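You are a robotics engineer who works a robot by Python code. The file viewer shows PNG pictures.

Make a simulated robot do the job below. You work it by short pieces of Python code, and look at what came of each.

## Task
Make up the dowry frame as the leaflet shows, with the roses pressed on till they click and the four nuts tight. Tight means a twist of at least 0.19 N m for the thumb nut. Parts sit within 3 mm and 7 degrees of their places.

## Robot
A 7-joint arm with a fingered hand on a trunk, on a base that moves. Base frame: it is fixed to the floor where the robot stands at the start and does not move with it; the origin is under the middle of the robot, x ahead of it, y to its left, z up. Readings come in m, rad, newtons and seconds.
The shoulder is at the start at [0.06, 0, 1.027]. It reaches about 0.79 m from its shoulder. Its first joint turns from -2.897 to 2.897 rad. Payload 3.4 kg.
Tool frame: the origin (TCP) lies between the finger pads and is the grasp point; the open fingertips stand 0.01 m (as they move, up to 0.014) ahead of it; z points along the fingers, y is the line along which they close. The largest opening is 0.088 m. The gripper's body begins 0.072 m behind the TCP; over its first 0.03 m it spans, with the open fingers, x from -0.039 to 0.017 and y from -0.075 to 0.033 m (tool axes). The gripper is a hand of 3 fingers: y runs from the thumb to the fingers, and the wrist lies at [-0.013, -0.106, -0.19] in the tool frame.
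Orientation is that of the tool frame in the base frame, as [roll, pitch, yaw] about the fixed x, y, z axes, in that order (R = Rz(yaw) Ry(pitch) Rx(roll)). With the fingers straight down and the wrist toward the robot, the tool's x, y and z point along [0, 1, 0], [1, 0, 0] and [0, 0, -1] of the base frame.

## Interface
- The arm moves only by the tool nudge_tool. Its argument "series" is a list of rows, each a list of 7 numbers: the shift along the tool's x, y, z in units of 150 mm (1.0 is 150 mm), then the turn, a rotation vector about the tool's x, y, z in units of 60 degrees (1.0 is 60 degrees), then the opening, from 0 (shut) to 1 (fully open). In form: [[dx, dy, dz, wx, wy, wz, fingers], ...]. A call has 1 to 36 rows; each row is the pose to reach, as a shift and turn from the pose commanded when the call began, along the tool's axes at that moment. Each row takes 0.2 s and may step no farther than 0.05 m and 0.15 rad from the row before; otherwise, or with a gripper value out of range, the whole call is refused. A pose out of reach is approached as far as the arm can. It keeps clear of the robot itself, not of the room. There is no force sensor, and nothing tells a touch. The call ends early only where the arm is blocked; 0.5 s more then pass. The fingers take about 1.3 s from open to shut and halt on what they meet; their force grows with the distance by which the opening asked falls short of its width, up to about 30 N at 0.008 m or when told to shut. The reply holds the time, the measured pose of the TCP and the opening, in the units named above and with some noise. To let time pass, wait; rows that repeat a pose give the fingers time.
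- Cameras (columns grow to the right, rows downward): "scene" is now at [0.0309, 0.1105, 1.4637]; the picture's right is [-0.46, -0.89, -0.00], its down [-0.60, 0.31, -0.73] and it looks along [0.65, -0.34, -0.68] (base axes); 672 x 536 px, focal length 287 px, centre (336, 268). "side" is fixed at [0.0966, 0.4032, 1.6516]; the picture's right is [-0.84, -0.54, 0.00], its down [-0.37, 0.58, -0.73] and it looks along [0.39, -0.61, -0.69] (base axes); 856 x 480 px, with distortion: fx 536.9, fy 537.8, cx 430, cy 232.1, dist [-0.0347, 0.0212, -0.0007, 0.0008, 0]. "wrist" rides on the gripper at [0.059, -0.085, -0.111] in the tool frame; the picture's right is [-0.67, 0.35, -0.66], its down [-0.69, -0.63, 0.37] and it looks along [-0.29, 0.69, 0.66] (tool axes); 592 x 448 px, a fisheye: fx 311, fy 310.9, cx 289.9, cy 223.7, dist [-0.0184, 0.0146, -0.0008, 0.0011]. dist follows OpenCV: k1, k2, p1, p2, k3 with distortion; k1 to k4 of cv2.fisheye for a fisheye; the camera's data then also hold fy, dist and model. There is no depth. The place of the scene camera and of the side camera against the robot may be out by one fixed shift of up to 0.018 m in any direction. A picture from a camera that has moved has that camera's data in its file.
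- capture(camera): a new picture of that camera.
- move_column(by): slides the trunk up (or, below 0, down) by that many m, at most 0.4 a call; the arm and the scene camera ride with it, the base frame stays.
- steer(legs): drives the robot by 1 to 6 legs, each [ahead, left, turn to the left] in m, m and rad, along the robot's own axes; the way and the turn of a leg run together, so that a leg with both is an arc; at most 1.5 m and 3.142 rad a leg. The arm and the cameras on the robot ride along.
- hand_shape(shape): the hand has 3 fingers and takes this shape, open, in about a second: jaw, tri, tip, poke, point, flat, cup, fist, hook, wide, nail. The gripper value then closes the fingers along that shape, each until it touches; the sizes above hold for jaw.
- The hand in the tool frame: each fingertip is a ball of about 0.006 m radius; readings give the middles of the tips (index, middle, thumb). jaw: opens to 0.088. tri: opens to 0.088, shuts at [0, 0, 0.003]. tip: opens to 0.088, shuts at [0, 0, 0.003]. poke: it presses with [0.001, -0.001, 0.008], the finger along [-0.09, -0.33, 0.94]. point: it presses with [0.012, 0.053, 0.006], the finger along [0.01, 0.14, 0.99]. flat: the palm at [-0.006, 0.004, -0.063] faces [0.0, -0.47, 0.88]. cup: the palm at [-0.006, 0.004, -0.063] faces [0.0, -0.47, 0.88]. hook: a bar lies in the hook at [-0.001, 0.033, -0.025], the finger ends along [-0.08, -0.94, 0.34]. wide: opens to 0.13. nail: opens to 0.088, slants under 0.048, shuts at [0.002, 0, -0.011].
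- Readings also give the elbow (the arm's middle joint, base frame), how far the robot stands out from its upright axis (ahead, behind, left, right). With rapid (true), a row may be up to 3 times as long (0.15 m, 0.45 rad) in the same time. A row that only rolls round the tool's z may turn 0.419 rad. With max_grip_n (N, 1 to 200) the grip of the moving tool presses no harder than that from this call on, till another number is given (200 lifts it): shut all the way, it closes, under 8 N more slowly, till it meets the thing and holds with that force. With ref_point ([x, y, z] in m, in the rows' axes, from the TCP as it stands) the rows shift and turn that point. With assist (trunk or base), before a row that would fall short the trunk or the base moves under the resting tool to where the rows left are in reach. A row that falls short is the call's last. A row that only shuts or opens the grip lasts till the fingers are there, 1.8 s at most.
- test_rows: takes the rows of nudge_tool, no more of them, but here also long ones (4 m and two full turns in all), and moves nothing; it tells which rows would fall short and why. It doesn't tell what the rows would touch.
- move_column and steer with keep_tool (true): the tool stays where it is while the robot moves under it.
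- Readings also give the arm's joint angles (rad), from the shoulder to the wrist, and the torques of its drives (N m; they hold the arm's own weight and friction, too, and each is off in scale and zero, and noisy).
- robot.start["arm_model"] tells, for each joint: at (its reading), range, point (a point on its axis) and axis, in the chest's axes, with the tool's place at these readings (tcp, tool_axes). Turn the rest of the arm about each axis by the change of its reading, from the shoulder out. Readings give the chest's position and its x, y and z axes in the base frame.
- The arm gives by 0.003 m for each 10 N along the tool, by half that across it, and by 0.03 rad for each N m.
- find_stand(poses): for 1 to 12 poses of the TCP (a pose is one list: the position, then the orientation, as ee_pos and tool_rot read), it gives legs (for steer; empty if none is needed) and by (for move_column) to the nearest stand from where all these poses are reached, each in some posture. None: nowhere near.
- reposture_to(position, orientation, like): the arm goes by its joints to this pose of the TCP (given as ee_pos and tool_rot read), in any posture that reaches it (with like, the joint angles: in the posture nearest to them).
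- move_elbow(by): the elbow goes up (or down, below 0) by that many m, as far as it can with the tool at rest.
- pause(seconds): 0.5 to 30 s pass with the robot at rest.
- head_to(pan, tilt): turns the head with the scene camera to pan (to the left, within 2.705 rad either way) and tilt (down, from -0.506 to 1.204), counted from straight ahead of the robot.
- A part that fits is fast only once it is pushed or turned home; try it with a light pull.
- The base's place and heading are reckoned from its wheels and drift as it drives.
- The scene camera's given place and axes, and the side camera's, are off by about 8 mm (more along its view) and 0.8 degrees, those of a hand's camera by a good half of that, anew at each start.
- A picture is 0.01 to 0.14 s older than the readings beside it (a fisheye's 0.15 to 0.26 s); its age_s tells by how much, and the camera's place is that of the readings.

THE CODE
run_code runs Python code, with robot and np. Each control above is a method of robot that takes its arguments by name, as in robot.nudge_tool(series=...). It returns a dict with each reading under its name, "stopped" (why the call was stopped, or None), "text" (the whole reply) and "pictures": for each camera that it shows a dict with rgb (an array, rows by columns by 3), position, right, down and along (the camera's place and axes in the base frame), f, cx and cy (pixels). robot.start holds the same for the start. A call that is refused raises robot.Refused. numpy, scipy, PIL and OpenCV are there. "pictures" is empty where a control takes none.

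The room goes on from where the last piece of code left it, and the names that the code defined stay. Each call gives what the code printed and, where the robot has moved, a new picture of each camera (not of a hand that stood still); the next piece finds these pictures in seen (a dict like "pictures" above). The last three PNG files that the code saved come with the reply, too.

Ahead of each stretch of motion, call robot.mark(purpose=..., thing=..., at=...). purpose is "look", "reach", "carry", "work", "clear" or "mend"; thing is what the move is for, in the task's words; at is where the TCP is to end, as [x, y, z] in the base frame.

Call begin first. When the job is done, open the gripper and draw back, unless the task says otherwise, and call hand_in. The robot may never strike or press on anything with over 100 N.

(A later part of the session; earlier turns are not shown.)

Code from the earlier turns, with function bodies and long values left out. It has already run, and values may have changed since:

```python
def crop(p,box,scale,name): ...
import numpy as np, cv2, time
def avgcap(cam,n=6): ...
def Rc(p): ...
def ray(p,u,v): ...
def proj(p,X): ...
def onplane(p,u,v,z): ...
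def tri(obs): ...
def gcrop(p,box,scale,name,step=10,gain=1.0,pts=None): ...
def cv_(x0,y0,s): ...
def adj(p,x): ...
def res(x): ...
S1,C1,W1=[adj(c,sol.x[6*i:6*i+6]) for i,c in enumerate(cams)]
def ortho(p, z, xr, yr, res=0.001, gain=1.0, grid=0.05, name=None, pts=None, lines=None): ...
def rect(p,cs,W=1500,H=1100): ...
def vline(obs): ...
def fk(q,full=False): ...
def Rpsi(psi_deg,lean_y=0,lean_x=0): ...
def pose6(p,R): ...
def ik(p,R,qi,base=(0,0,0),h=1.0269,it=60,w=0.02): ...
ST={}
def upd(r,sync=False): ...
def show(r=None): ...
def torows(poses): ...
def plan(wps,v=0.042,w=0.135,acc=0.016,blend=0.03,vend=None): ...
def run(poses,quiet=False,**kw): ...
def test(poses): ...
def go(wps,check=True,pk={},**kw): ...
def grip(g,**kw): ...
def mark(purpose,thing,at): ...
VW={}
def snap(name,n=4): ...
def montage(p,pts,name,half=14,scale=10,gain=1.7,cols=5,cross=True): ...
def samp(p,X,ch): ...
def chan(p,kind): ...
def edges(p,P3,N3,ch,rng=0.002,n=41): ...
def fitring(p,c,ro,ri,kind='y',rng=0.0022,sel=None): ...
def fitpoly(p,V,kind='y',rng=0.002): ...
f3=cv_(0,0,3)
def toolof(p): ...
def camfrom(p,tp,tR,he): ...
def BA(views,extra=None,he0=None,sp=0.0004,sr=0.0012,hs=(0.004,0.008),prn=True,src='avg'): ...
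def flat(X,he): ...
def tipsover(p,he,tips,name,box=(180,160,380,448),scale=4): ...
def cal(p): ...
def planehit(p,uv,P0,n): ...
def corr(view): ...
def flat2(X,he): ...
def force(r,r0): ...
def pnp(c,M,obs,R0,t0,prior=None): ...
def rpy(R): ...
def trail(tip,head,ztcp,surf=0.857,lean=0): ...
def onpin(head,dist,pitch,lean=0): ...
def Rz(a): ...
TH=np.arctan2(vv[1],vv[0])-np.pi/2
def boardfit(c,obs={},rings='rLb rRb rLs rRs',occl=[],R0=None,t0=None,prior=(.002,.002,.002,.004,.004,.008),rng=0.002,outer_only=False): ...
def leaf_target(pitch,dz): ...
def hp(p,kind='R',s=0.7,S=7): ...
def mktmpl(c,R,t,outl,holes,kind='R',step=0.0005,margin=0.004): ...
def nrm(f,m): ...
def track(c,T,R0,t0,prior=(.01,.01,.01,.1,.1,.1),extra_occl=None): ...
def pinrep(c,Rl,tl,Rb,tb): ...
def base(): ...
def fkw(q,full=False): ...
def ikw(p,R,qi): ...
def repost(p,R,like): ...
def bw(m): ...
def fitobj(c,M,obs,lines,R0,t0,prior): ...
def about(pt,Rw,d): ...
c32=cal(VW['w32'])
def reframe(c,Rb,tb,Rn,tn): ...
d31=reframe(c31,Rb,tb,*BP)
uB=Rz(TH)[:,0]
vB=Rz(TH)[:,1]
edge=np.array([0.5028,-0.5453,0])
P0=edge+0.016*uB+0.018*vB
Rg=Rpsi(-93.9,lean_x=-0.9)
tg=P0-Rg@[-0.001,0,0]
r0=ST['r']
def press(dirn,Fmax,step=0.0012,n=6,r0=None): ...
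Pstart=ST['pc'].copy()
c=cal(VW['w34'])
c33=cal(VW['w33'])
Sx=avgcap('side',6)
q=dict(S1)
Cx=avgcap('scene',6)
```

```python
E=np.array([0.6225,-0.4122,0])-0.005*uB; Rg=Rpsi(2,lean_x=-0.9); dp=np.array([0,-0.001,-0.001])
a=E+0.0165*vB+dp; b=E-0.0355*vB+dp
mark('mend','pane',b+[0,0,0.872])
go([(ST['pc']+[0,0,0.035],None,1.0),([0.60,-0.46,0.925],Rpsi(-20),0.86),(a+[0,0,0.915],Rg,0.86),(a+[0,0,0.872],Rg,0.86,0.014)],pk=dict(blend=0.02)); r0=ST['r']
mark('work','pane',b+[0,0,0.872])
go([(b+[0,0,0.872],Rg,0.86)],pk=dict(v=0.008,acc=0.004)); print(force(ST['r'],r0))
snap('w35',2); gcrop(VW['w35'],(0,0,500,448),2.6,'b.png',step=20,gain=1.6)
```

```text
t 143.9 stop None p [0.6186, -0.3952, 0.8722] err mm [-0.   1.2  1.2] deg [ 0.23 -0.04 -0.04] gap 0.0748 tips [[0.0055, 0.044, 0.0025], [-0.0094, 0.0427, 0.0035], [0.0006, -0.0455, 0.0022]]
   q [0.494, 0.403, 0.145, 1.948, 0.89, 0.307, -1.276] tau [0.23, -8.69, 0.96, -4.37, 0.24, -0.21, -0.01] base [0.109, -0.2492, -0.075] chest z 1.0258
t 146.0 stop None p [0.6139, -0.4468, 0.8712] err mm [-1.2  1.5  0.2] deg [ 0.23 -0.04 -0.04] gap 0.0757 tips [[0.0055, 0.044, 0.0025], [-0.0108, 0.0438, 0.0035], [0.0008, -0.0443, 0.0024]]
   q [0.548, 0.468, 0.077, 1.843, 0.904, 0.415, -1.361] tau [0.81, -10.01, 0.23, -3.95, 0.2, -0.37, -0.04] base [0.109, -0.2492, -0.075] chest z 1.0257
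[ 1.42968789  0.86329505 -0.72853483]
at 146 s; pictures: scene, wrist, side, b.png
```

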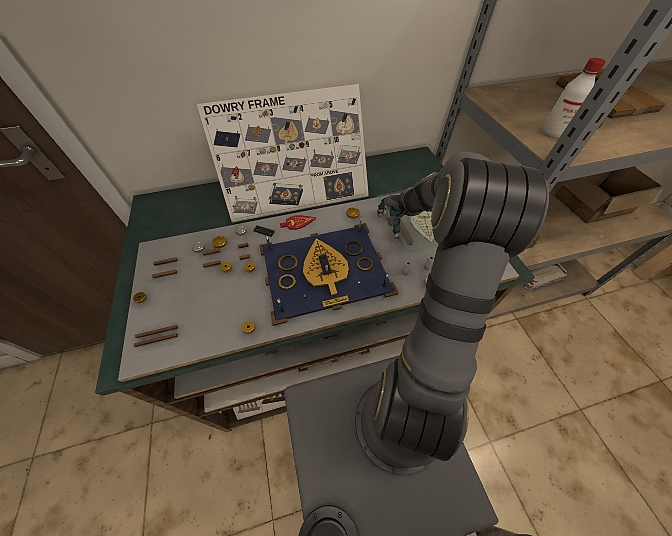

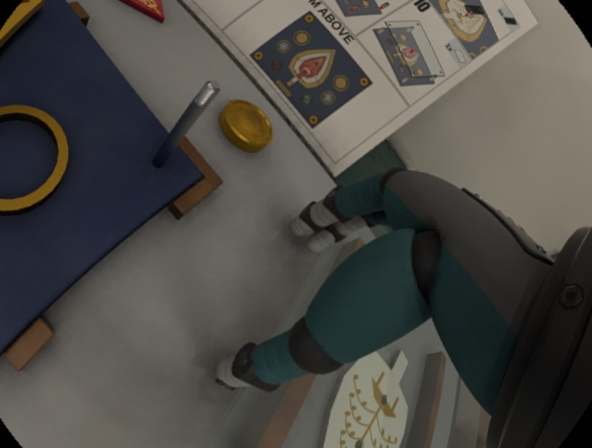

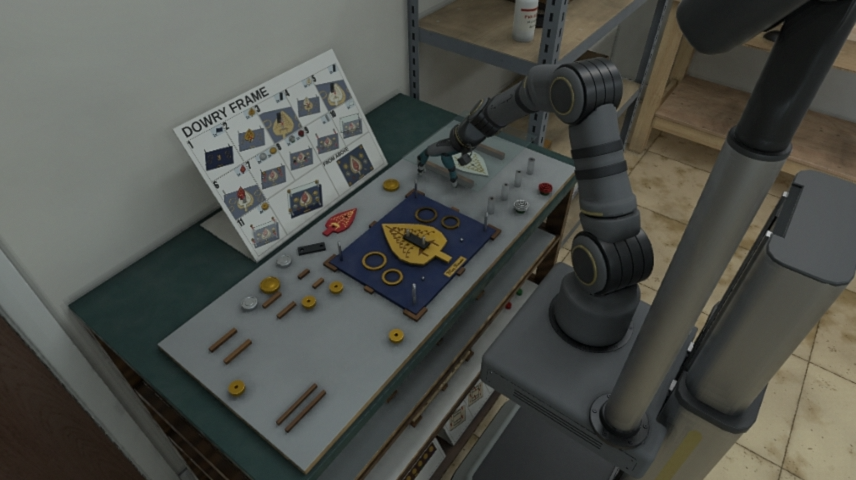

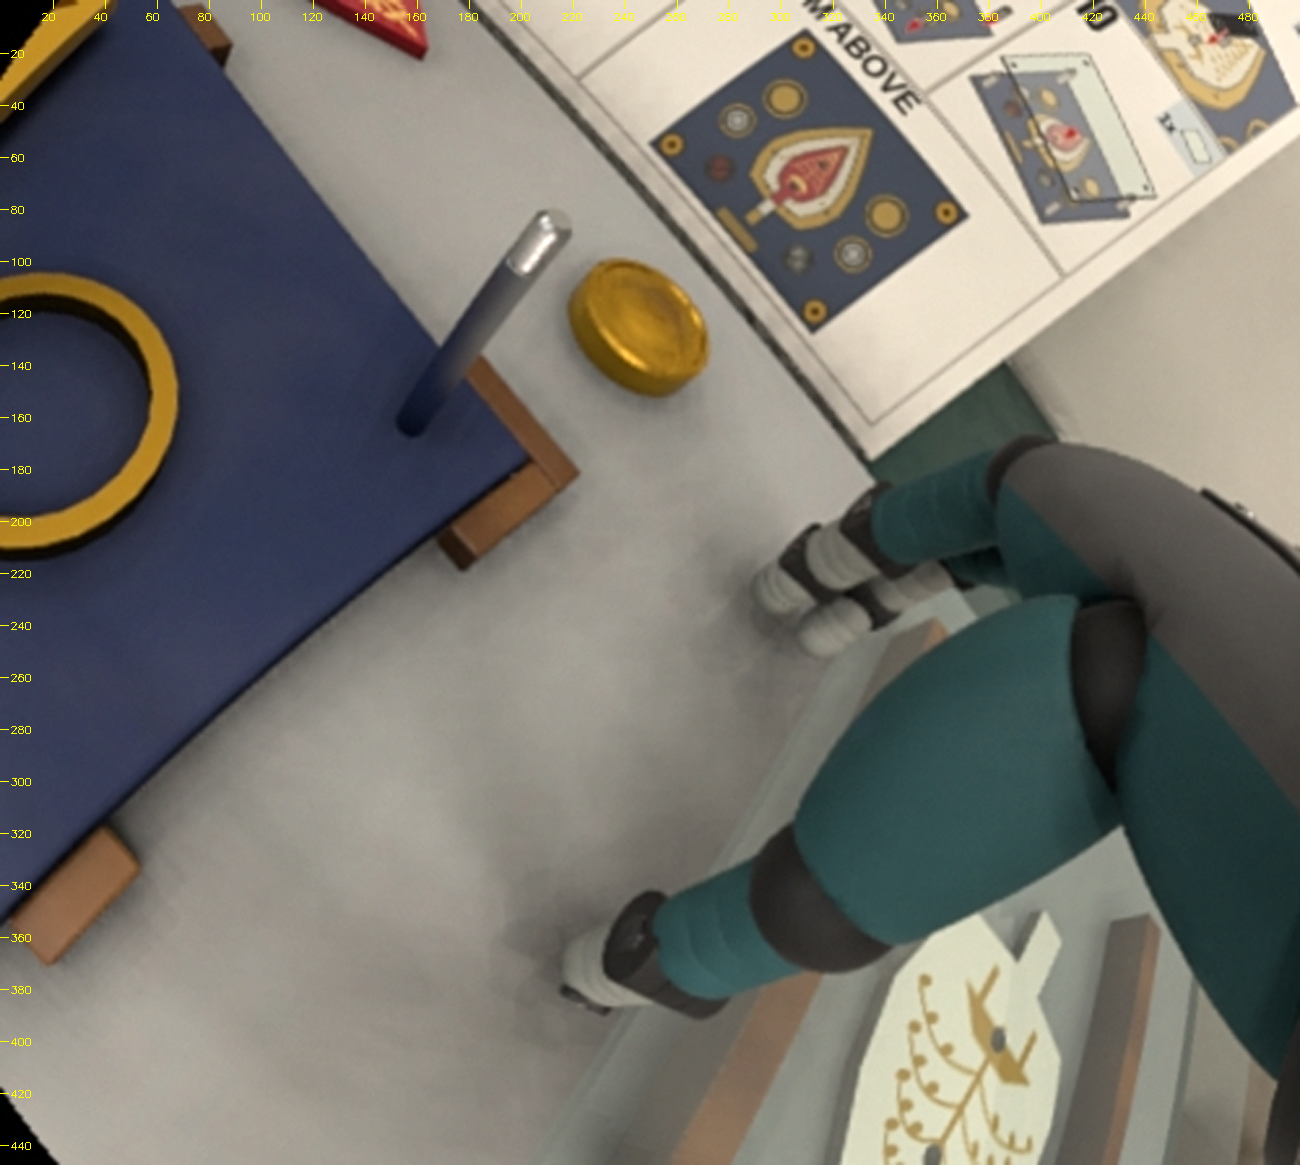

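```python
k=cv_(0,0,2.6); c=cal(VW['w35'])
Rb,tb=boardfit(c,{n:k(*v) for n,v in dict(BRb=(412,421),BRt=(553,224)).items()},rings='rRb')
print('edge',[np.round(onplane(c,*k(*uv),0.871),4).tolist() for uv in((528,1165),(715,862),(835,662))])
print('leaflet corner',np.round(onplane(c,*k(873,460),0.846),4),np.round(onplane(c,*k(873,460),0.85),4),tri([(c,k(873,460)),(d31,f3(430,153))]))
lfT=tri([(cal(VW['w22']),(524,113)),(cal(VW['w1']),(410,127))]); print('leaflet top right',lfT)
Sx=avgcap('side',6); Cx=avgcap('scene',6)
gcrop(Sx,(370,100,590,230),6,'a.png',gain=1.7); gcrop(VW['w35'],(190,220,400,448),5,'b.png',step=20,gain=1.8)
```

```text
board shift [-1.9 -4.1 -0.3 -0.2 -0.8 14.7] edge pts 54 med px 0.27 {'BRb': [-3.1, 0.2], 'BRt': [-3.4, -0.0]}
edge [[0.5357, -0.4529, 0.871], [0.5962, -0.4566, 0.871], [0.6537, -0.4614, 0.871]]
leaflet corner [ 0.7658 -0.4583  0.846 ] [ 0.7588 -0.4563  0.85  ] (array([ 0.76625238, -0.45788994,  0.84450303]), [array([-1.4,  0.2]), array([ 0.4, -0.9])])
leaflet top right (array([ 0.91184797, -0.46471761,  1.10366124]), [array([-0. , -0.4]), array([0.1, 0.2])])
at 146 s; pictures: a.png, b.png
```

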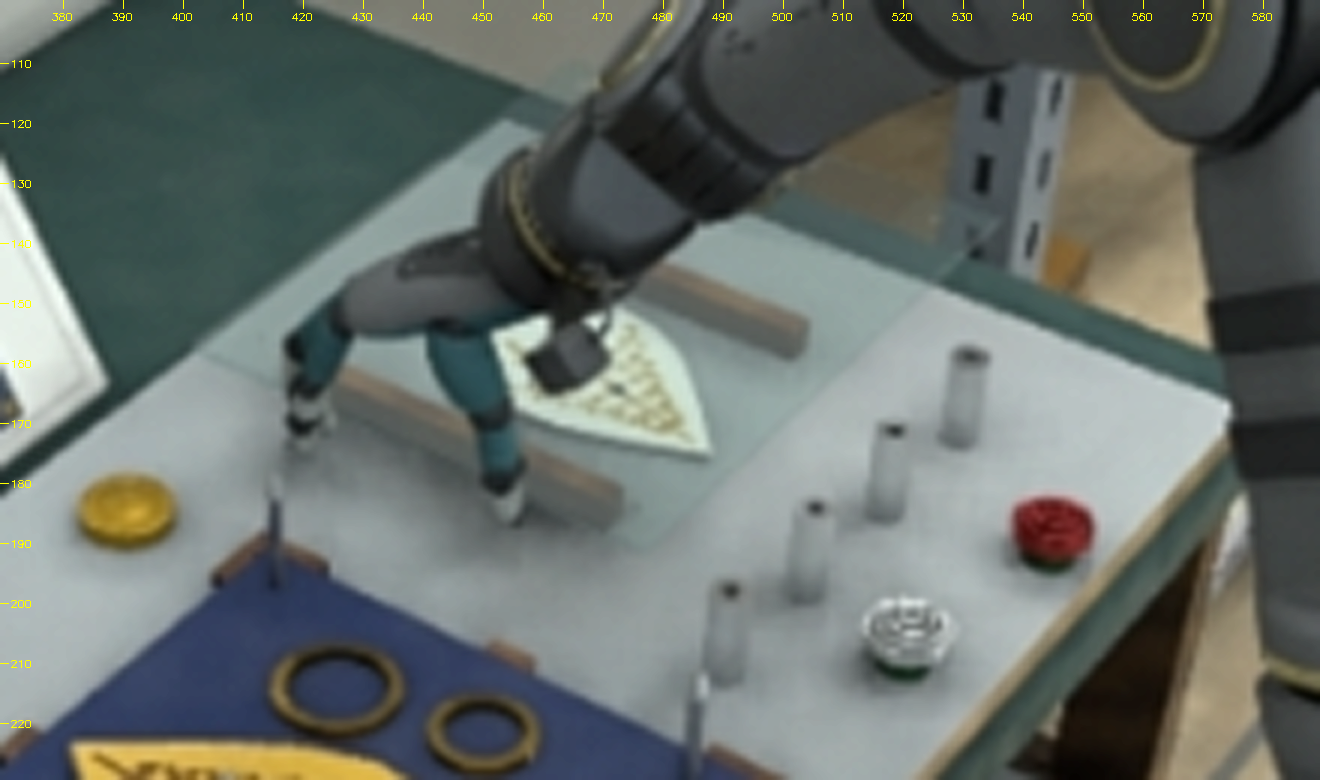

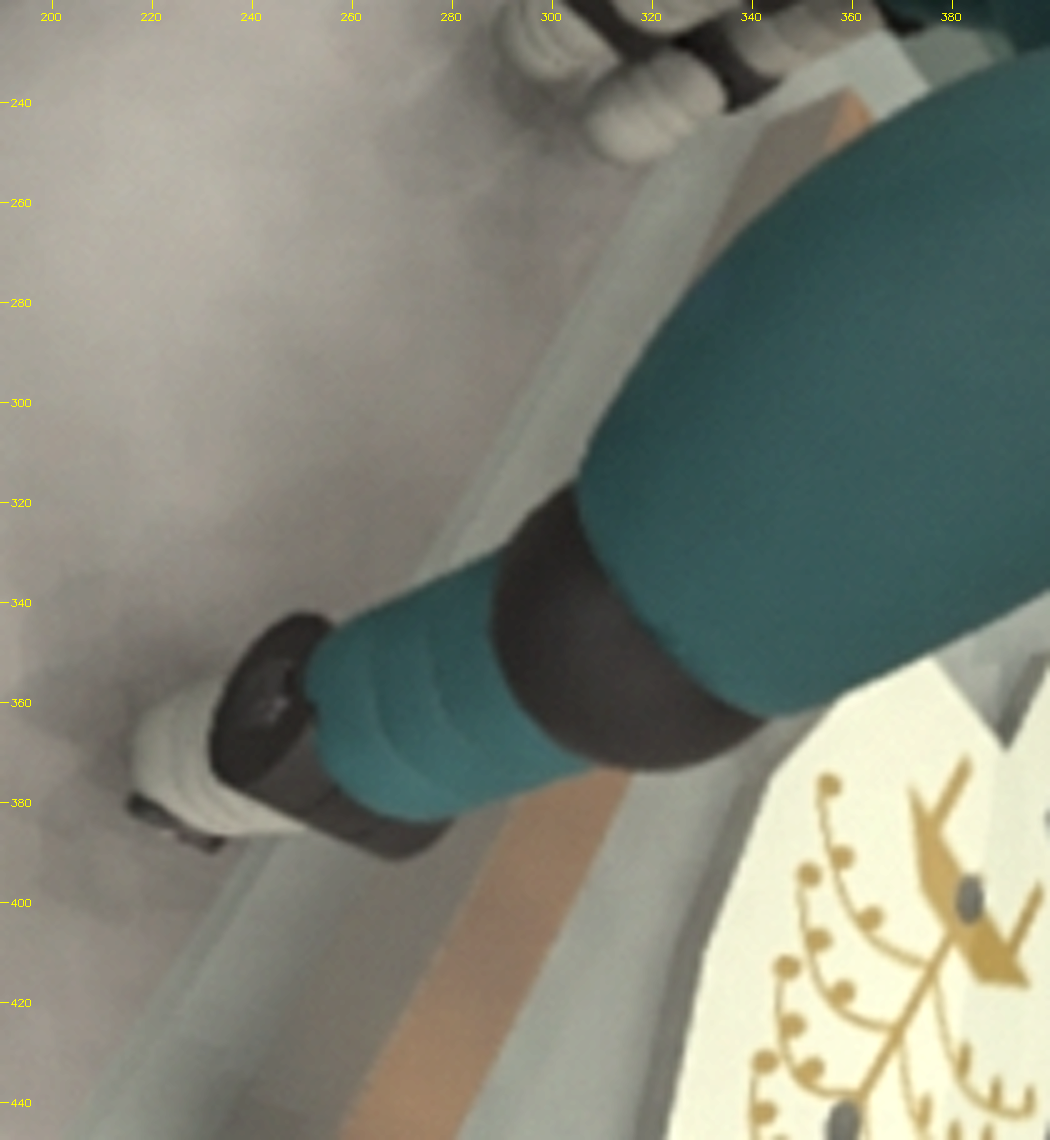

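```python
E2=np.array([0.4998,-0.5905,0])-0.004*vB; Rg=Rpsi(-96.9,lean_x=-0.9); dp=np.array([0,-0.001,-0.001])
a=E2-0.0155*uB+dp
mark('reach','pane',a+[0,0,0.872])
go([(ST['pc']+0.004*vB+[0,0,0.03],None,0.86),([0.56,-0.52,0.925],Rpsi(-45),0.95),(a+[0,0,0.915],Rg,1.0),(a+[0,0,0.889],Rg,1.0,0.014)],pk=dict(blend=0.015))
snap('w36',2); gcrop(VW['w36'],(0,0,500,448),2.6,'b.png',step=20,gain=1.6)
```

```text
t 150.1 stop None p [0.4833, -0.594, 0.8891] err mm [-0.8  0.4  1.1] deg [ 0.02  0.11 -0.15] gap 0.0824 tips [[0.0055, 0.0491, 0.0032], [-0.0098, 0.0497, 0.0038], [-0.0009, -0.0495, 0.0007]]
   q [-0.374, 0.791, -1.18, 1.866, 0.276, 0.559, 0.876] tau [-0.35, -8.22, -4.54, -3.07, -0.2, -0.45, -0.02] base [0.109, -0.2492, -0.075] chest z 1.0257
at 150 s; pictures: scene, wrist, side, b.png
```

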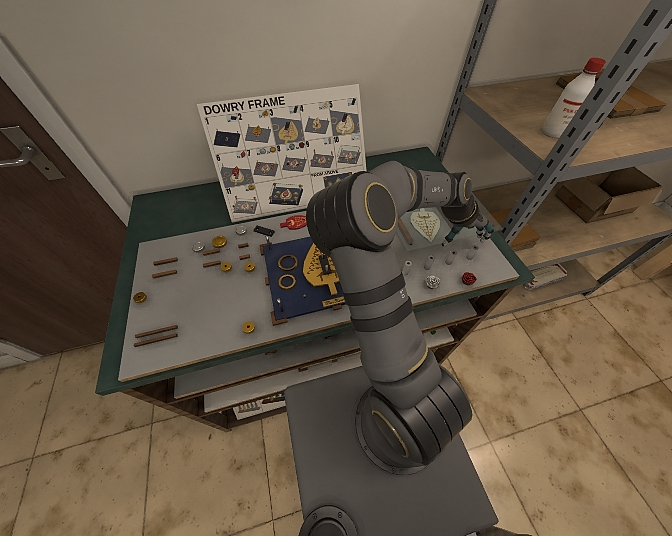

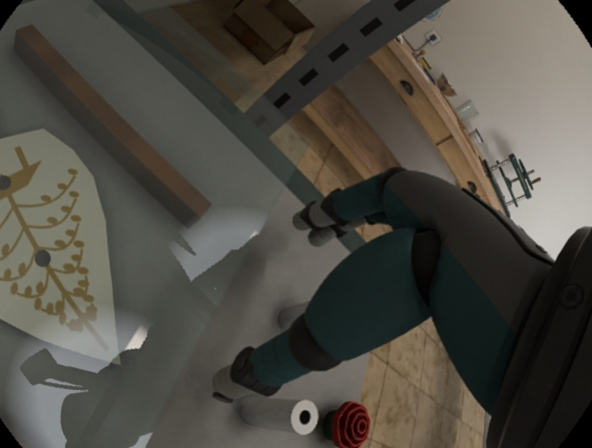

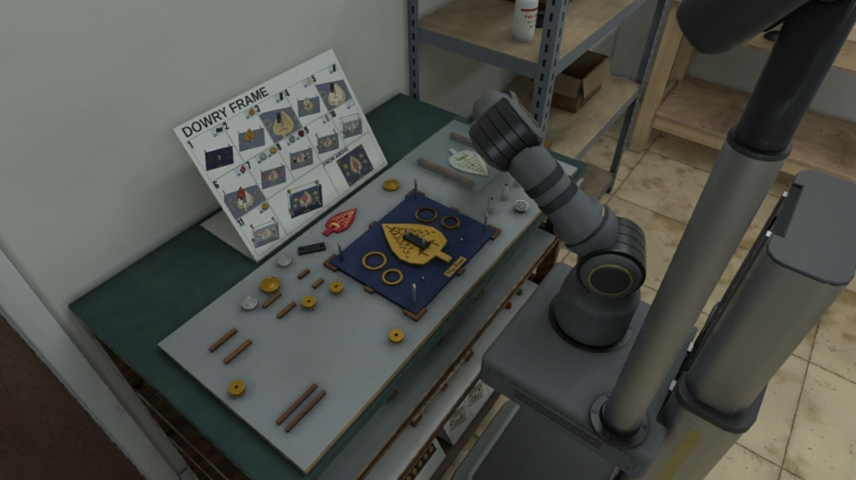

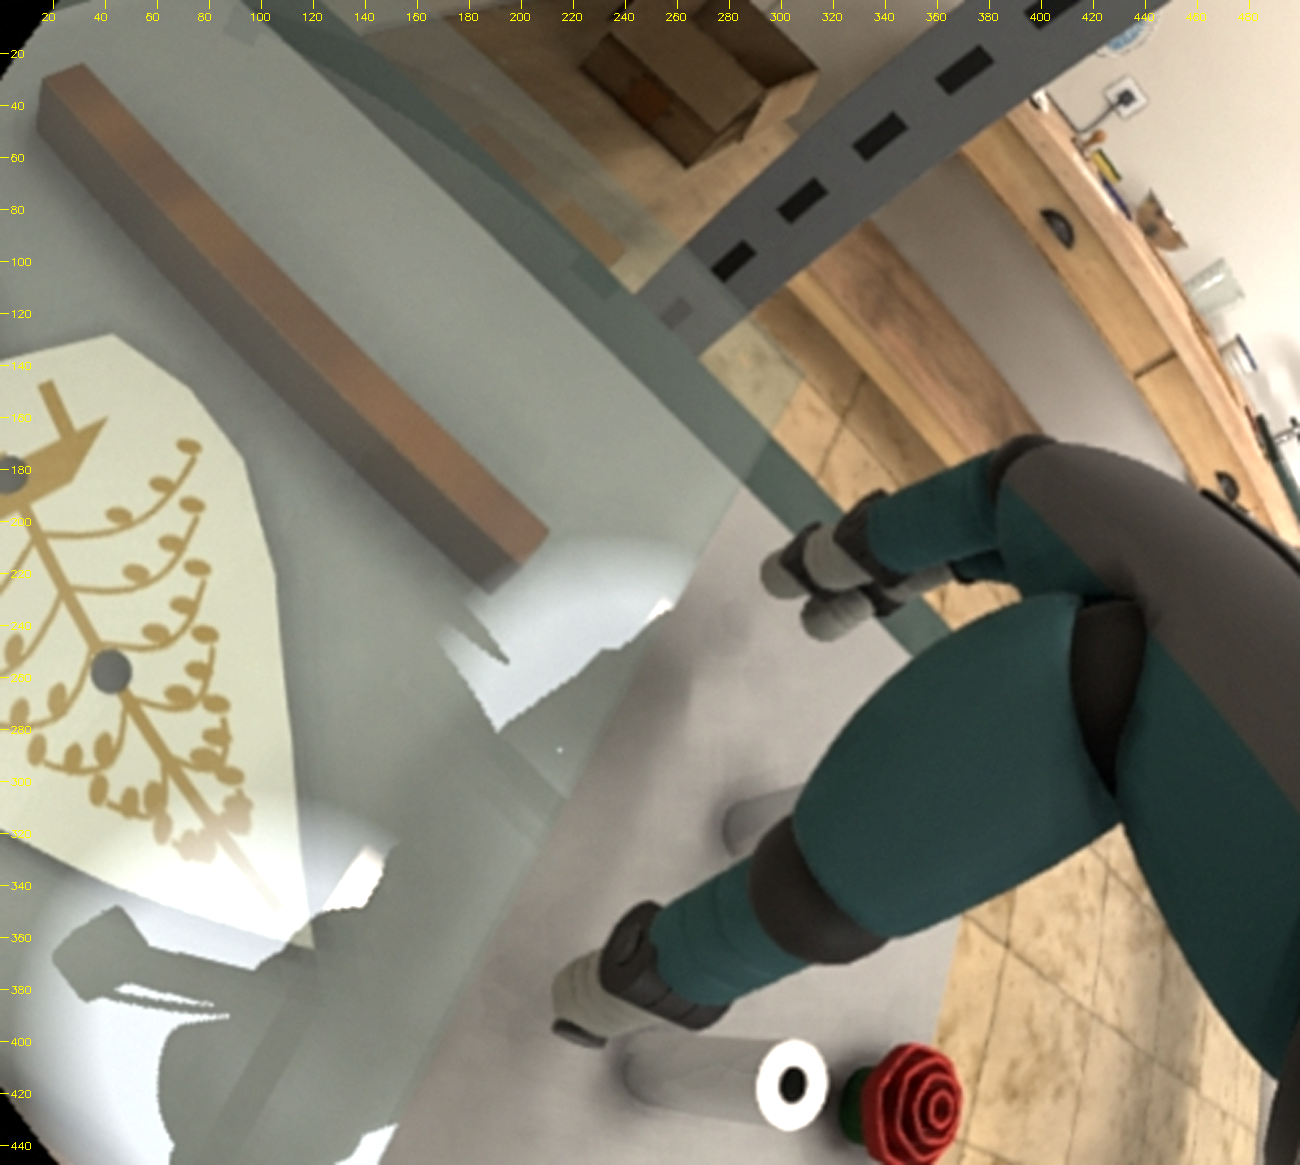

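```python
c=cal(VW['w36'])
Eg=[onplane(c,*k(*uv),0.874) for uv in((378,1165),(565,800),(742,487),(806,372))]; print(np.round(Eg,4), np.degrees(np.arctan2(*(Eg[0]-Eg[3])[[1,0]]))-90)
print('batten',np.round([onplane(c,*k(*uv),0.871) for uv in((550,531),(522,565),(83,62),(43,78))],4))
mark('work','pane',a+0.177*uB+[0,0,0.872])
go([(a+[0,0,0.872],Rg,1.0)],pk=dict(v=0.008)); r0=ST['r']
go([(a+0.08*uB+[0,0,0.872],Rg,1.0)],pk=dict(v=0.008,acc=0.004)); print(force(ST['r'],r0))
snap('w37',2); gcrop(VW['w37'],(0,0,500,448),2.6,'b.png',step=20,gain=1.6)
Sx=avgcap('side',4); gcrop(Sx,(350,70,570,210),6,'a.png',gain=1.9)
```

```text
[[ 0.5051 -0.5054  0.874 ]
 [ 0.5009 -0.5755  0.874 ]
 [ 0.4939 -0.6702  0.874 ]
 [ 0.4903 -0.7326  0.874 ]] -3.725191675576113
batten [[ 0.5274 -0.623   0.871 ]
 [ 0.5284 -0.612   0.871 ]
 [ 0.6869 -0.6344  0.871 ]
 [ 0.6872 -0.6231  0.871 ]]
t 151.2 stop None p [0.4835, -0.5945, 0.8723] err mm [-0.6 -0.1  1.3] deg [ 0.25  0.09 -0.15] gap 0.0824 tips [[0.0055, 0.0491, 0.0032], [-0.0098, 0.0497, 0.0038], [-0.0009, -0.0495, 0.0007]]
   q [-0.351, 0.817, -1.143, 1.876, 0.293, 0.52, 0.881] tau [-0.33, -7.54, -4.3, -2.87, -0.12, -0.44, 0.07] base [0.109, -0.2492, -0.075] chest z 1.0257
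t 154.1 stop None p [0.564, -0.5997, 0.8717] err mm [0.1 0.1 0.7] deg [ 0.01  0.06 -0.03] gap 0.0786 tips [[0.0054, 0.0485, 0.0038], [-0.0098, 0.0497, 0.0038], [0.0013, -0.0491, 0.0]]
   q [-0.236, 0.99, -1.065, 1.511, 0.325, 0.719, 0.981] tau [-0.62, -10.44, -5.01, -3.22, -0.16, -0.58, 0.07] base [0.109, -0.2492, -0.075] chest z 1.0257
[ 0.03356497 -0.91945101 -3.18586397]
at 156 s; pictures: scene, wrist, side, b.png, a.png
```

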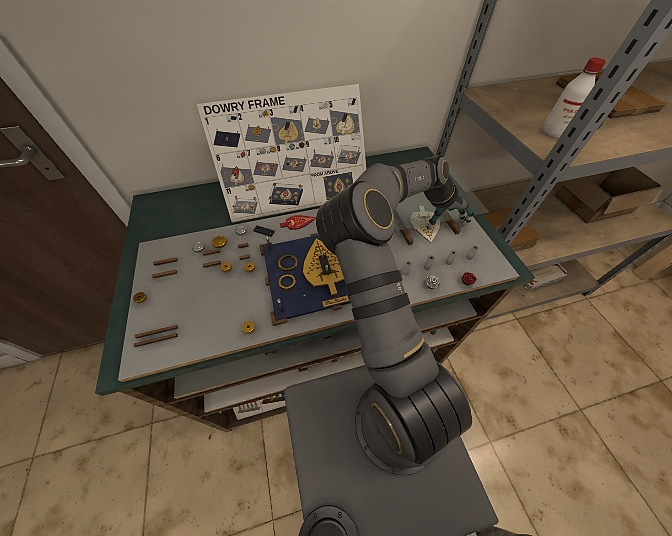

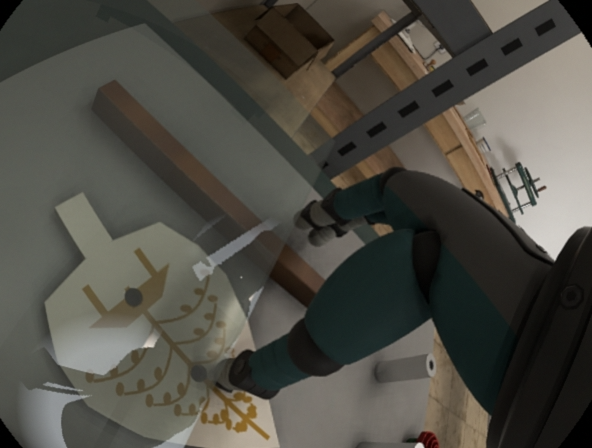

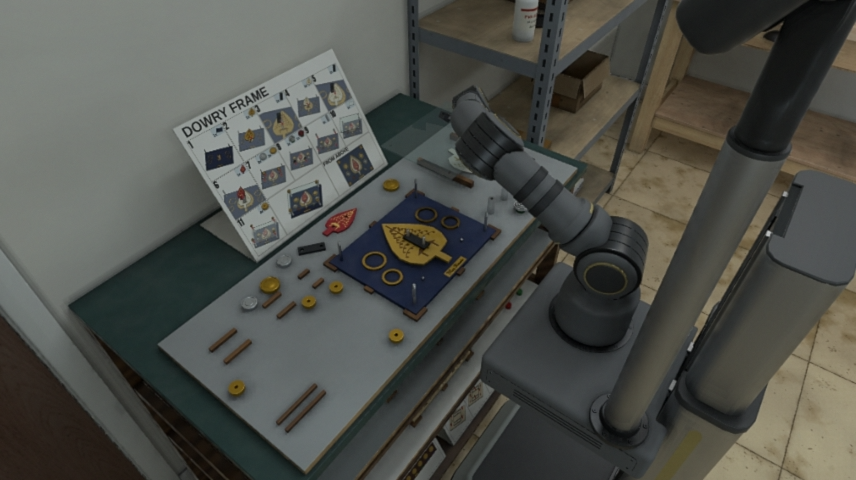

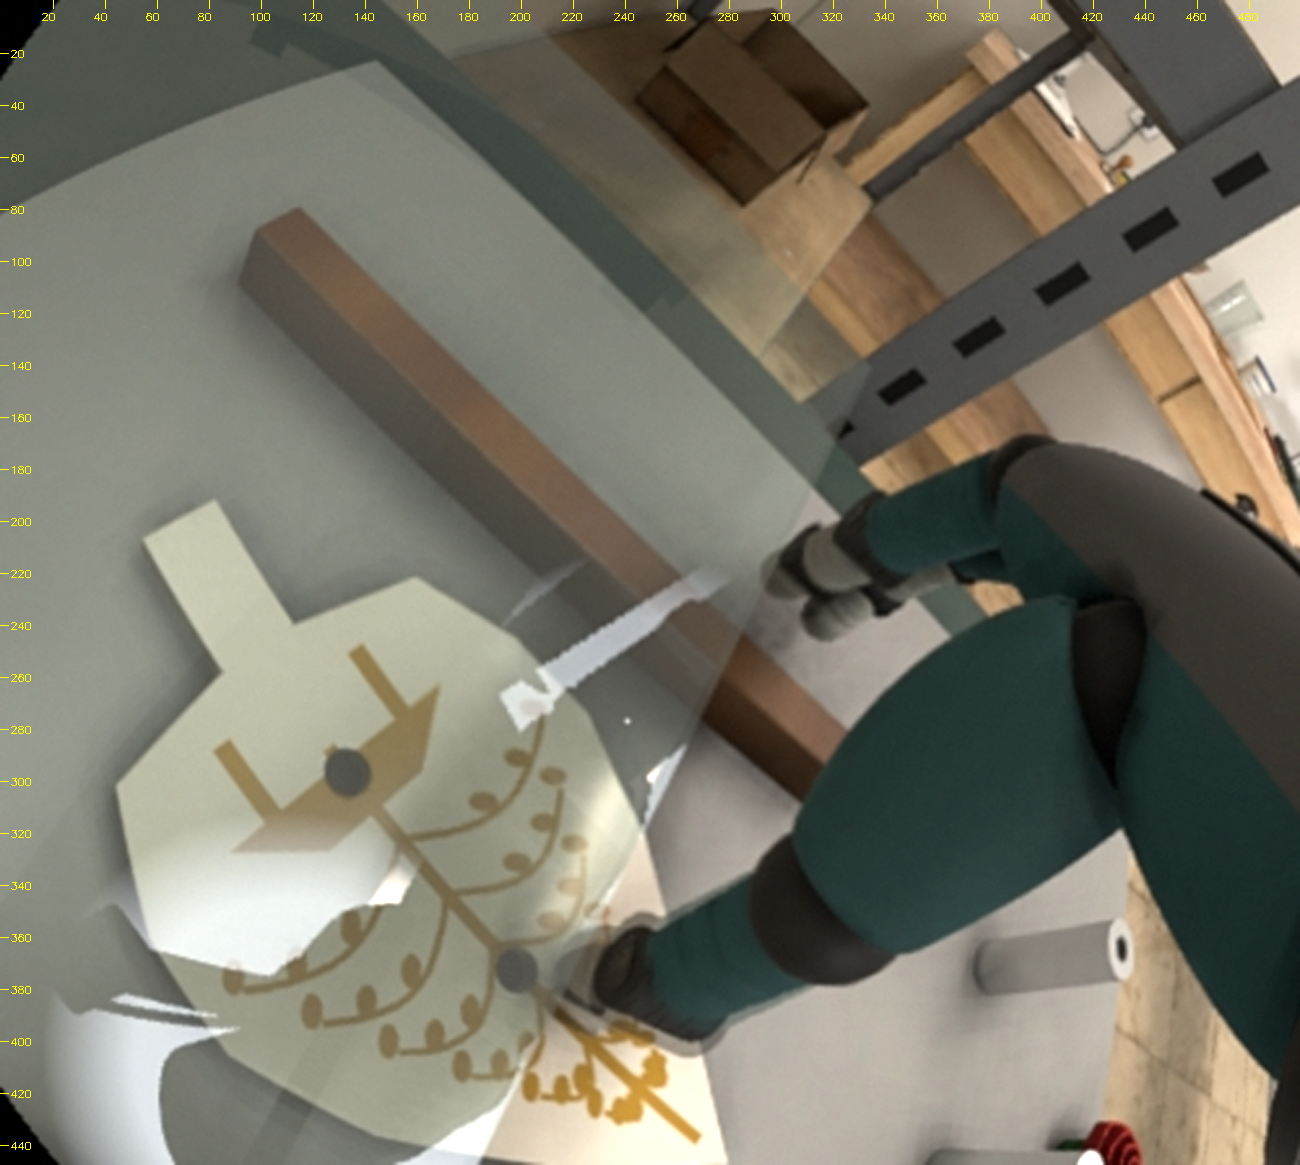

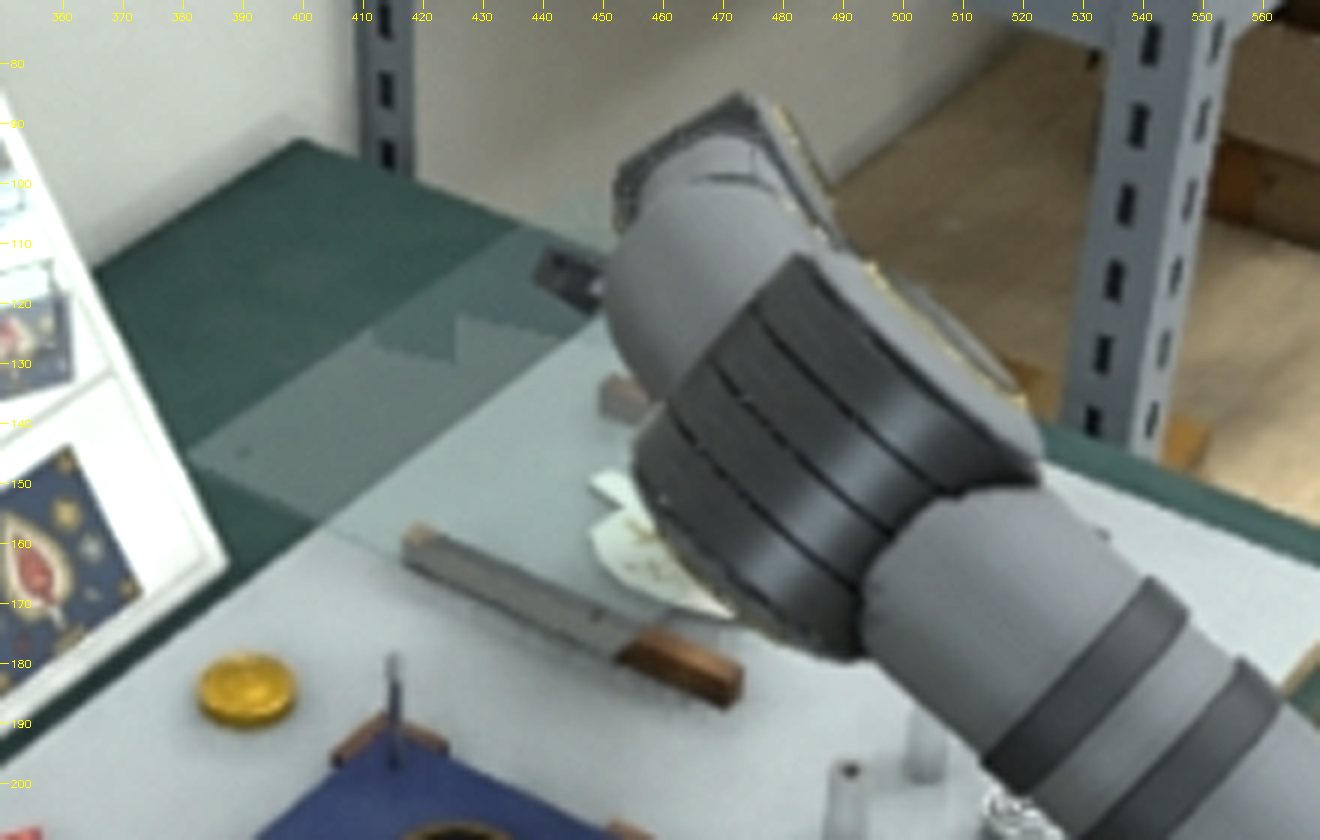

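```python
import inspect
show()
print(ST['pc'], ST['g'], a, uB, vB)
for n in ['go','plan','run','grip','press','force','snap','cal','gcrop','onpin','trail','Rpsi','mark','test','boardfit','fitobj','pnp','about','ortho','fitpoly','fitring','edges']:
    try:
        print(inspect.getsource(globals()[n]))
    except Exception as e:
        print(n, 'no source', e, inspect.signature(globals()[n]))
from PIL import Image
for cam in ['scene','side','wrist']:
    r=robot.capture(camera=cam)
    Image.fromarray(r['pictures'][cam]['rgb']).save(f'/tmp/c_{cam}.png')
```

```text
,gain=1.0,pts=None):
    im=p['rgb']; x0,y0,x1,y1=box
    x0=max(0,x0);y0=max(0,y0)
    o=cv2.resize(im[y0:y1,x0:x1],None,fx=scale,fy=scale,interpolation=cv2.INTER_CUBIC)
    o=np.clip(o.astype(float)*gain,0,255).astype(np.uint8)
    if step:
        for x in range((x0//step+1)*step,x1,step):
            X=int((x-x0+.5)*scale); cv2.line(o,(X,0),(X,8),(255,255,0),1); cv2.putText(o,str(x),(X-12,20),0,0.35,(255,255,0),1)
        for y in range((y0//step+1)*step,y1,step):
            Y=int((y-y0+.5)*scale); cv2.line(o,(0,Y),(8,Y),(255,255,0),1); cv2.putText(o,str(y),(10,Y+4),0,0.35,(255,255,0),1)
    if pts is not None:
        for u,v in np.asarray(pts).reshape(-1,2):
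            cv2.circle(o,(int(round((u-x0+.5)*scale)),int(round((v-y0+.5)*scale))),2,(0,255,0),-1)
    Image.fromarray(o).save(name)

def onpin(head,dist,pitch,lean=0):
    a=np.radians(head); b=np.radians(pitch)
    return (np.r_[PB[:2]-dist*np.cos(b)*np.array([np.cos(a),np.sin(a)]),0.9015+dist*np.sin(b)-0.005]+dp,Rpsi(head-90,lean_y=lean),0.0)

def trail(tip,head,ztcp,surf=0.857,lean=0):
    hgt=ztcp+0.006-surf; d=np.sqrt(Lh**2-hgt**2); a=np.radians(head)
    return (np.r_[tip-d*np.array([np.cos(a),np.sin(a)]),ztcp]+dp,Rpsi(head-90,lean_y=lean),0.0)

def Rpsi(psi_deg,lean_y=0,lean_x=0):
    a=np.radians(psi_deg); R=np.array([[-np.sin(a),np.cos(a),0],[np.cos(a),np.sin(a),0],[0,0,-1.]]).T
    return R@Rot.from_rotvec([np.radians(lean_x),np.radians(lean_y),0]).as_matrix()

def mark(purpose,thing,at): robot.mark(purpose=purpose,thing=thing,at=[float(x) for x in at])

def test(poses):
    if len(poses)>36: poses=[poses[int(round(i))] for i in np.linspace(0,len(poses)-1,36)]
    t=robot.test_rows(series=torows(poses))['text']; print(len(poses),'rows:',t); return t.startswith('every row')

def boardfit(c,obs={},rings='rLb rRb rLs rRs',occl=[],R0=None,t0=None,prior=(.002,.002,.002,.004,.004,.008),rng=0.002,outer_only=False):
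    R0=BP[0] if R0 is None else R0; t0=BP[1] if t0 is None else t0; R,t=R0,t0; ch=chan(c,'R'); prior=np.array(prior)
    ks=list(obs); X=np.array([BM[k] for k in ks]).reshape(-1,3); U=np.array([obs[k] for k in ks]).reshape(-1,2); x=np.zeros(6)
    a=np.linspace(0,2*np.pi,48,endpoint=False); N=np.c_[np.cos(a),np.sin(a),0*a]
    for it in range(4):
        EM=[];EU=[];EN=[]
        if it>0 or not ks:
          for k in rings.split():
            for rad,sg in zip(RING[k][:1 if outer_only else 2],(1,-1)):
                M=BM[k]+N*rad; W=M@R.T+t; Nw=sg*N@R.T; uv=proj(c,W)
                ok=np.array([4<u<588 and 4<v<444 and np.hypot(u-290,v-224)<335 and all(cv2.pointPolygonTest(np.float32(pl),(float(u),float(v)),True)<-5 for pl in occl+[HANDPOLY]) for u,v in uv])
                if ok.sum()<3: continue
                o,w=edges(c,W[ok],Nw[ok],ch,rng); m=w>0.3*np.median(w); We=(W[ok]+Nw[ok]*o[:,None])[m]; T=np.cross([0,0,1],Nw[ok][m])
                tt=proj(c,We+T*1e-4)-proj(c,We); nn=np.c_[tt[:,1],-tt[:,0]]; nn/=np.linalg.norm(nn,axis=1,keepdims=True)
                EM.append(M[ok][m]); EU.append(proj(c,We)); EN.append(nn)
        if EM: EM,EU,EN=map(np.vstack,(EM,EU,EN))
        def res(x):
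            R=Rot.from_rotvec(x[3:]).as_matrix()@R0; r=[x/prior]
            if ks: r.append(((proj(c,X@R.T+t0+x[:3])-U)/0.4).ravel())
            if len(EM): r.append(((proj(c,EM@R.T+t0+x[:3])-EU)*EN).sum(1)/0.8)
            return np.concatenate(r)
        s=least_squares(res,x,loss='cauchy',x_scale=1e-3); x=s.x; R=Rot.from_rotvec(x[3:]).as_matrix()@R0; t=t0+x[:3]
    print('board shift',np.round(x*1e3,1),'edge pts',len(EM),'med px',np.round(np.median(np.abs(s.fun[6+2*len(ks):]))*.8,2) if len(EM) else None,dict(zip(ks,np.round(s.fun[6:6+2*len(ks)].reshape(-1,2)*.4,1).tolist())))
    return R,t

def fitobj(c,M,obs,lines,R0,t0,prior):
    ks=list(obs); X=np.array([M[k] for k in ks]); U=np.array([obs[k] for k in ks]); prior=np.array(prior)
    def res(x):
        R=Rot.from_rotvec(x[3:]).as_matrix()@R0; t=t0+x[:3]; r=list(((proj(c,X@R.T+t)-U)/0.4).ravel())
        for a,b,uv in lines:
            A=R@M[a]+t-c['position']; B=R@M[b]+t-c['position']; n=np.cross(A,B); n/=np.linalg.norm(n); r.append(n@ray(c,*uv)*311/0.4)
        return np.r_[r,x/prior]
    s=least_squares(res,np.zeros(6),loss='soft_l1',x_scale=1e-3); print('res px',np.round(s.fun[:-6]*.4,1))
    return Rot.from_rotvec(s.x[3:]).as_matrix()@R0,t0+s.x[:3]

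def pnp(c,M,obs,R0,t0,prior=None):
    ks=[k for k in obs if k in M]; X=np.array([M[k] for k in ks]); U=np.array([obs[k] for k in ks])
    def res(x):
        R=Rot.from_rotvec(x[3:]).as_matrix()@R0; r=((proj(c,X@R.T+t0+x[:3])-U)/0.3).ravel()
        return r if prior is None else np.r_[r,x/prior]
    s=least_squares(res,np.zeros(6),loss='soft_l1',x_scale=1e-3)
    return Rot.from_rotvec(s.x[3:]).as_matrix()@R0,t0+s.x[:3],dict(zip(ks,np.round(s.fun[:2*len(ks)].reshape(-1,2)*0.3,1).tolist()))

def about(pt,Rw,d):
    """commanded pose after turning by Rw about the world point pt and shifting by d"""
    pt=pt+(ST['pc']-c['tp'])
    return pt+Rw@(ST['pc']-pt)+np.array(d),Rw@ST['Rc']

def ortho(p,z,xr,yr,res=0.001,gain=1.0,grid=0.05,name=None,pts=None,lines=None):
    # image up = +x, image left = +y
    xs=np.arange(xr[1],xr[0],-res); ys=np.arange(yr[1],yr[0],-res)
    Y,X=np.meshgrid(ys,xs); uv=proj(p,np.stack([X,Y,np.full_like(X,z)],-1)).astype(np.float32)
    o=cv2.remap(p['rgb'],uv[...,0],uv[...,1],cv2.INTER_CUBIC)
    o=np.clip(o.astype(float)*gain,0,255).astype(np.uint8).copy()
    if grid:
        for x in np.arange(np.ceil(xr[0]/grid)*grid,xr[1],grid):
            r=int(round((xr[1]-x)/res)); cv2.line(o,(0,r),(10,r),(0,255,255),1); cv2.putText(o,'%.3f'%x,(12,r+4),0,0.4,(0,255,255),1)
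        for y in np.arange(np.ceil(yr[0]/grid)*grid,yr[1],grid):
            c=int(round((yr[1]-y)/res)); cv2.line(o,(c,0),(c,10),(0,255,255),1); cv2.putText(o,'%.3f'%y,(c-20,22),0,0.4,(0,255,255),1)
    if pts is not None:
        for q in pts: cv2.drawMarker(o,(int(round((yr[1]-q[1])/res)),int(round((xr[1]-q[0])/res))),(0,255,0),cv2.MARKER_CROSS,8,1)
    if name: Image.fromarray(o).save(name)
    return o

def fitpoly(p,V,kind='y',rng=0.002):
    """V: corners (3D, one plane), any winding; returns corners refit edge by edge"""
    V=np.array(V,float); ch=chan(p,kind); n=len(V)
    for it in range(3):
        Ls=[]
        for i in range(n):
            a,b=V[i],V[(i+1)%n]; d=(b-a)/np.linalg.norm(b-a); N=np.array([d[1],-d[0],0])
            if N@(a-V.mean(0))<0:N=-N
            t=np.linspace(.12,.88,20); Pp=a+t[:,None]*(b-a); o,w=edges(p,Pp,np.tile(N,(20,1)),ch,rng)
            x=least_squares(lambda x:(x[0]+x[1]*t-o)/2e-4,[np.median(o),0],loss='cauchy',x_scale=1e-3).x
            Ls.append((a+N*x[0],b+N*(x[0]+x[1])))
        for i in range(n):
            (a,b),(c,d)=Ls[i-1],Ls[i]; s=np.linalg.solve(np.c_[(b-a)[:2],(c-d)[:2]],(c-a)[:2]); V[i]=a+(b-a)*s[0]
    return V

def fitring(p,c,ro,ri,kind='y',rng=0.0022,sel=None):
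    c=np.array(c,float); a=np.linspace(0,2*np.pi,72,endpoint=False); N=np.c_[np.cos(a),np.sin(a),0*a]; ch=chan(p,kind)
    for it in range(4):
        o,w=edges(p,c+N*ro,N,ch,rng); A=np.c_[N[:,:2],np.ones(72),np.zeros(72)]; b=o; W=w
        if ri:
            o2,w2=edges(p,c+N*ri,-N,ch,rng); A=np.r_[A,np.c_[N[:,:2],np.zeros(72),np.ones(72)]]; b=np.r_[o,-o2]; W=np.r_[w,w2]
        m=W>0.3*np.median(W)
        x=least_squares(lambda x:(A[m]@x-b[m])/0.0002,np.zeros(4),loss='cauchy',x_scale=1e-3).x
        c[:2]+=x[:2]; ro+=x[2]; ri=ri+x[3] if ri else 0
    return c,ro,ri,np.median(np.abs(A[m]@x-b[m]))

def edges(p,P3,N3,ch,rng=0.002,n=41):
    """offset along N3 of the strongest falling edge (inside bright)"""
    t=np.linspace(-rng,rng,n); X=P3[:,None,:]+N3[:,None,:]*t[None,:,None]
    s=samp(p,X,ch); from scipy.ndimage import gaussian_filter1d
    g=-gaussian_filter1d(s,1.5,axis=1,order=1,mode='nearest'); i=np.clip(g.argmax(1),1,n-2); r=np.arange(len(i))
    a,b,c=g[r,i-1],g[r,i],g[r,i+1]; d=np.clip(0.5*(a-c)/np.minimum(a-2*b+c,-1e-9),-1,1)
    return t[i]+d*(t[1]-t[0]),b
at 156 s; pictures: c_scene.png, c_side.png, c_wrist.png
```

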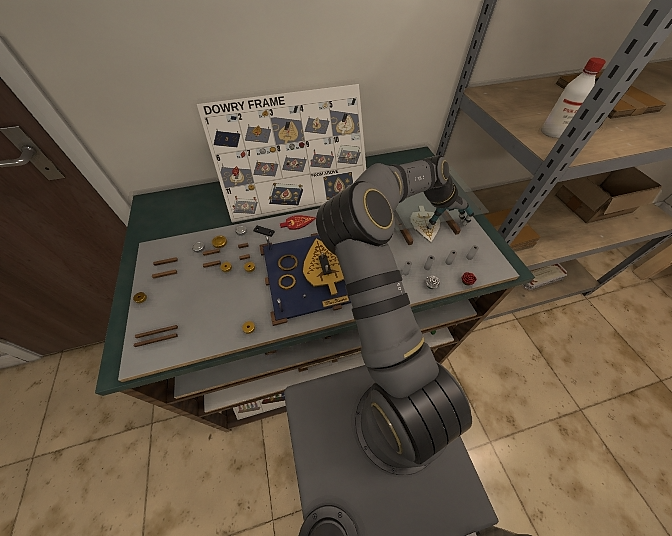

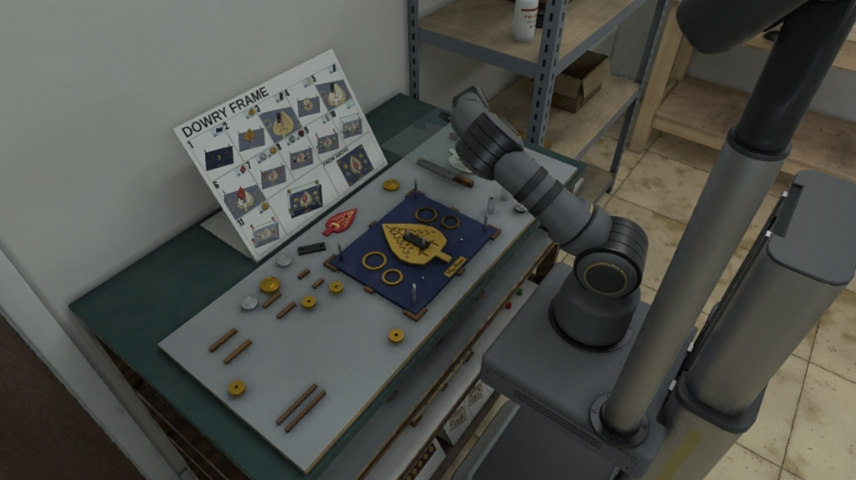

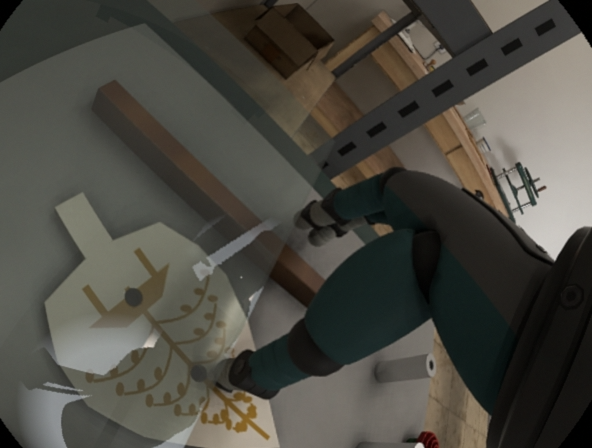

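```python
show()
print(ST['pc'], ST['g'], a, uB, vB)
```

```text
t 154.1 stop None p [0.564, -0.5997, 0.8717] err mm [0.1 0.1 0.7] deg [ 0.01  0.06 -0.03] gap 0.0786 tips [[0.0054, 0.0485, 0.0038], [-0.0098, 0.0497, 0.0038], [0.0013, -0.0491, 0.0]]
   q [-0.236, 0.99, -1.065, 1.511, 0.325, 0.719, 0.981] tau [-0.62, -10.44, -5.01, -3.22, -0.16, -0.58, 0.07] base [0.109, -0.2492, -0.075] chest z 1.0257
[ 0.56388484 -0.59982967  0.871     ] 1.0 [ 0.48406604 -0.5944483  -0.001     ] [ 0.997735  -0.0672672 -0.       ] [0.0672672 0.997735  0.       ]
at 156 s; pictures: none, as the robot has not moved
```

```python
Rg=ST['Rc']; r0=ST['r']
tgt=a+0.177*uB+[0,0,0.872]
mark('work','clear pane',tgt)
r=go([(a+0.14*uB+[0,0,0.872],Rg,1.0,0.008)],pk=dict(v=0.008,acc=0.006))
print(force(r,r0))
p=snap('w38'); Image.fromarray(p['rgb']).save('/tmp/w38.png')
```

```text
t 157.8 stop None p [0.624, -0.6025, 0.8722] err mm [0.3 1.4 1.2] deg [ 0.02  0.11 -0.03] gap 0.0863 tips [[0.0051, 0.0485, 0.0028], [-0.0098, 0.0497, 0.0038], [0.0003, -0.0496, 0.0015]]
   q [-0.112, 1.136, -1.021, 1.14, 0.337, 0.909, 1.072] tau [0.08, -11.92, -4.52, -3.49, -0.22, -0.34, 0.06] base [0.109, -0.2492, -0.075] chest z 1.0257
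[ 0.97012014 -1.40721567 -1.71467861]
at 158 s; pictures: scene, wrist, side, w38.png
```

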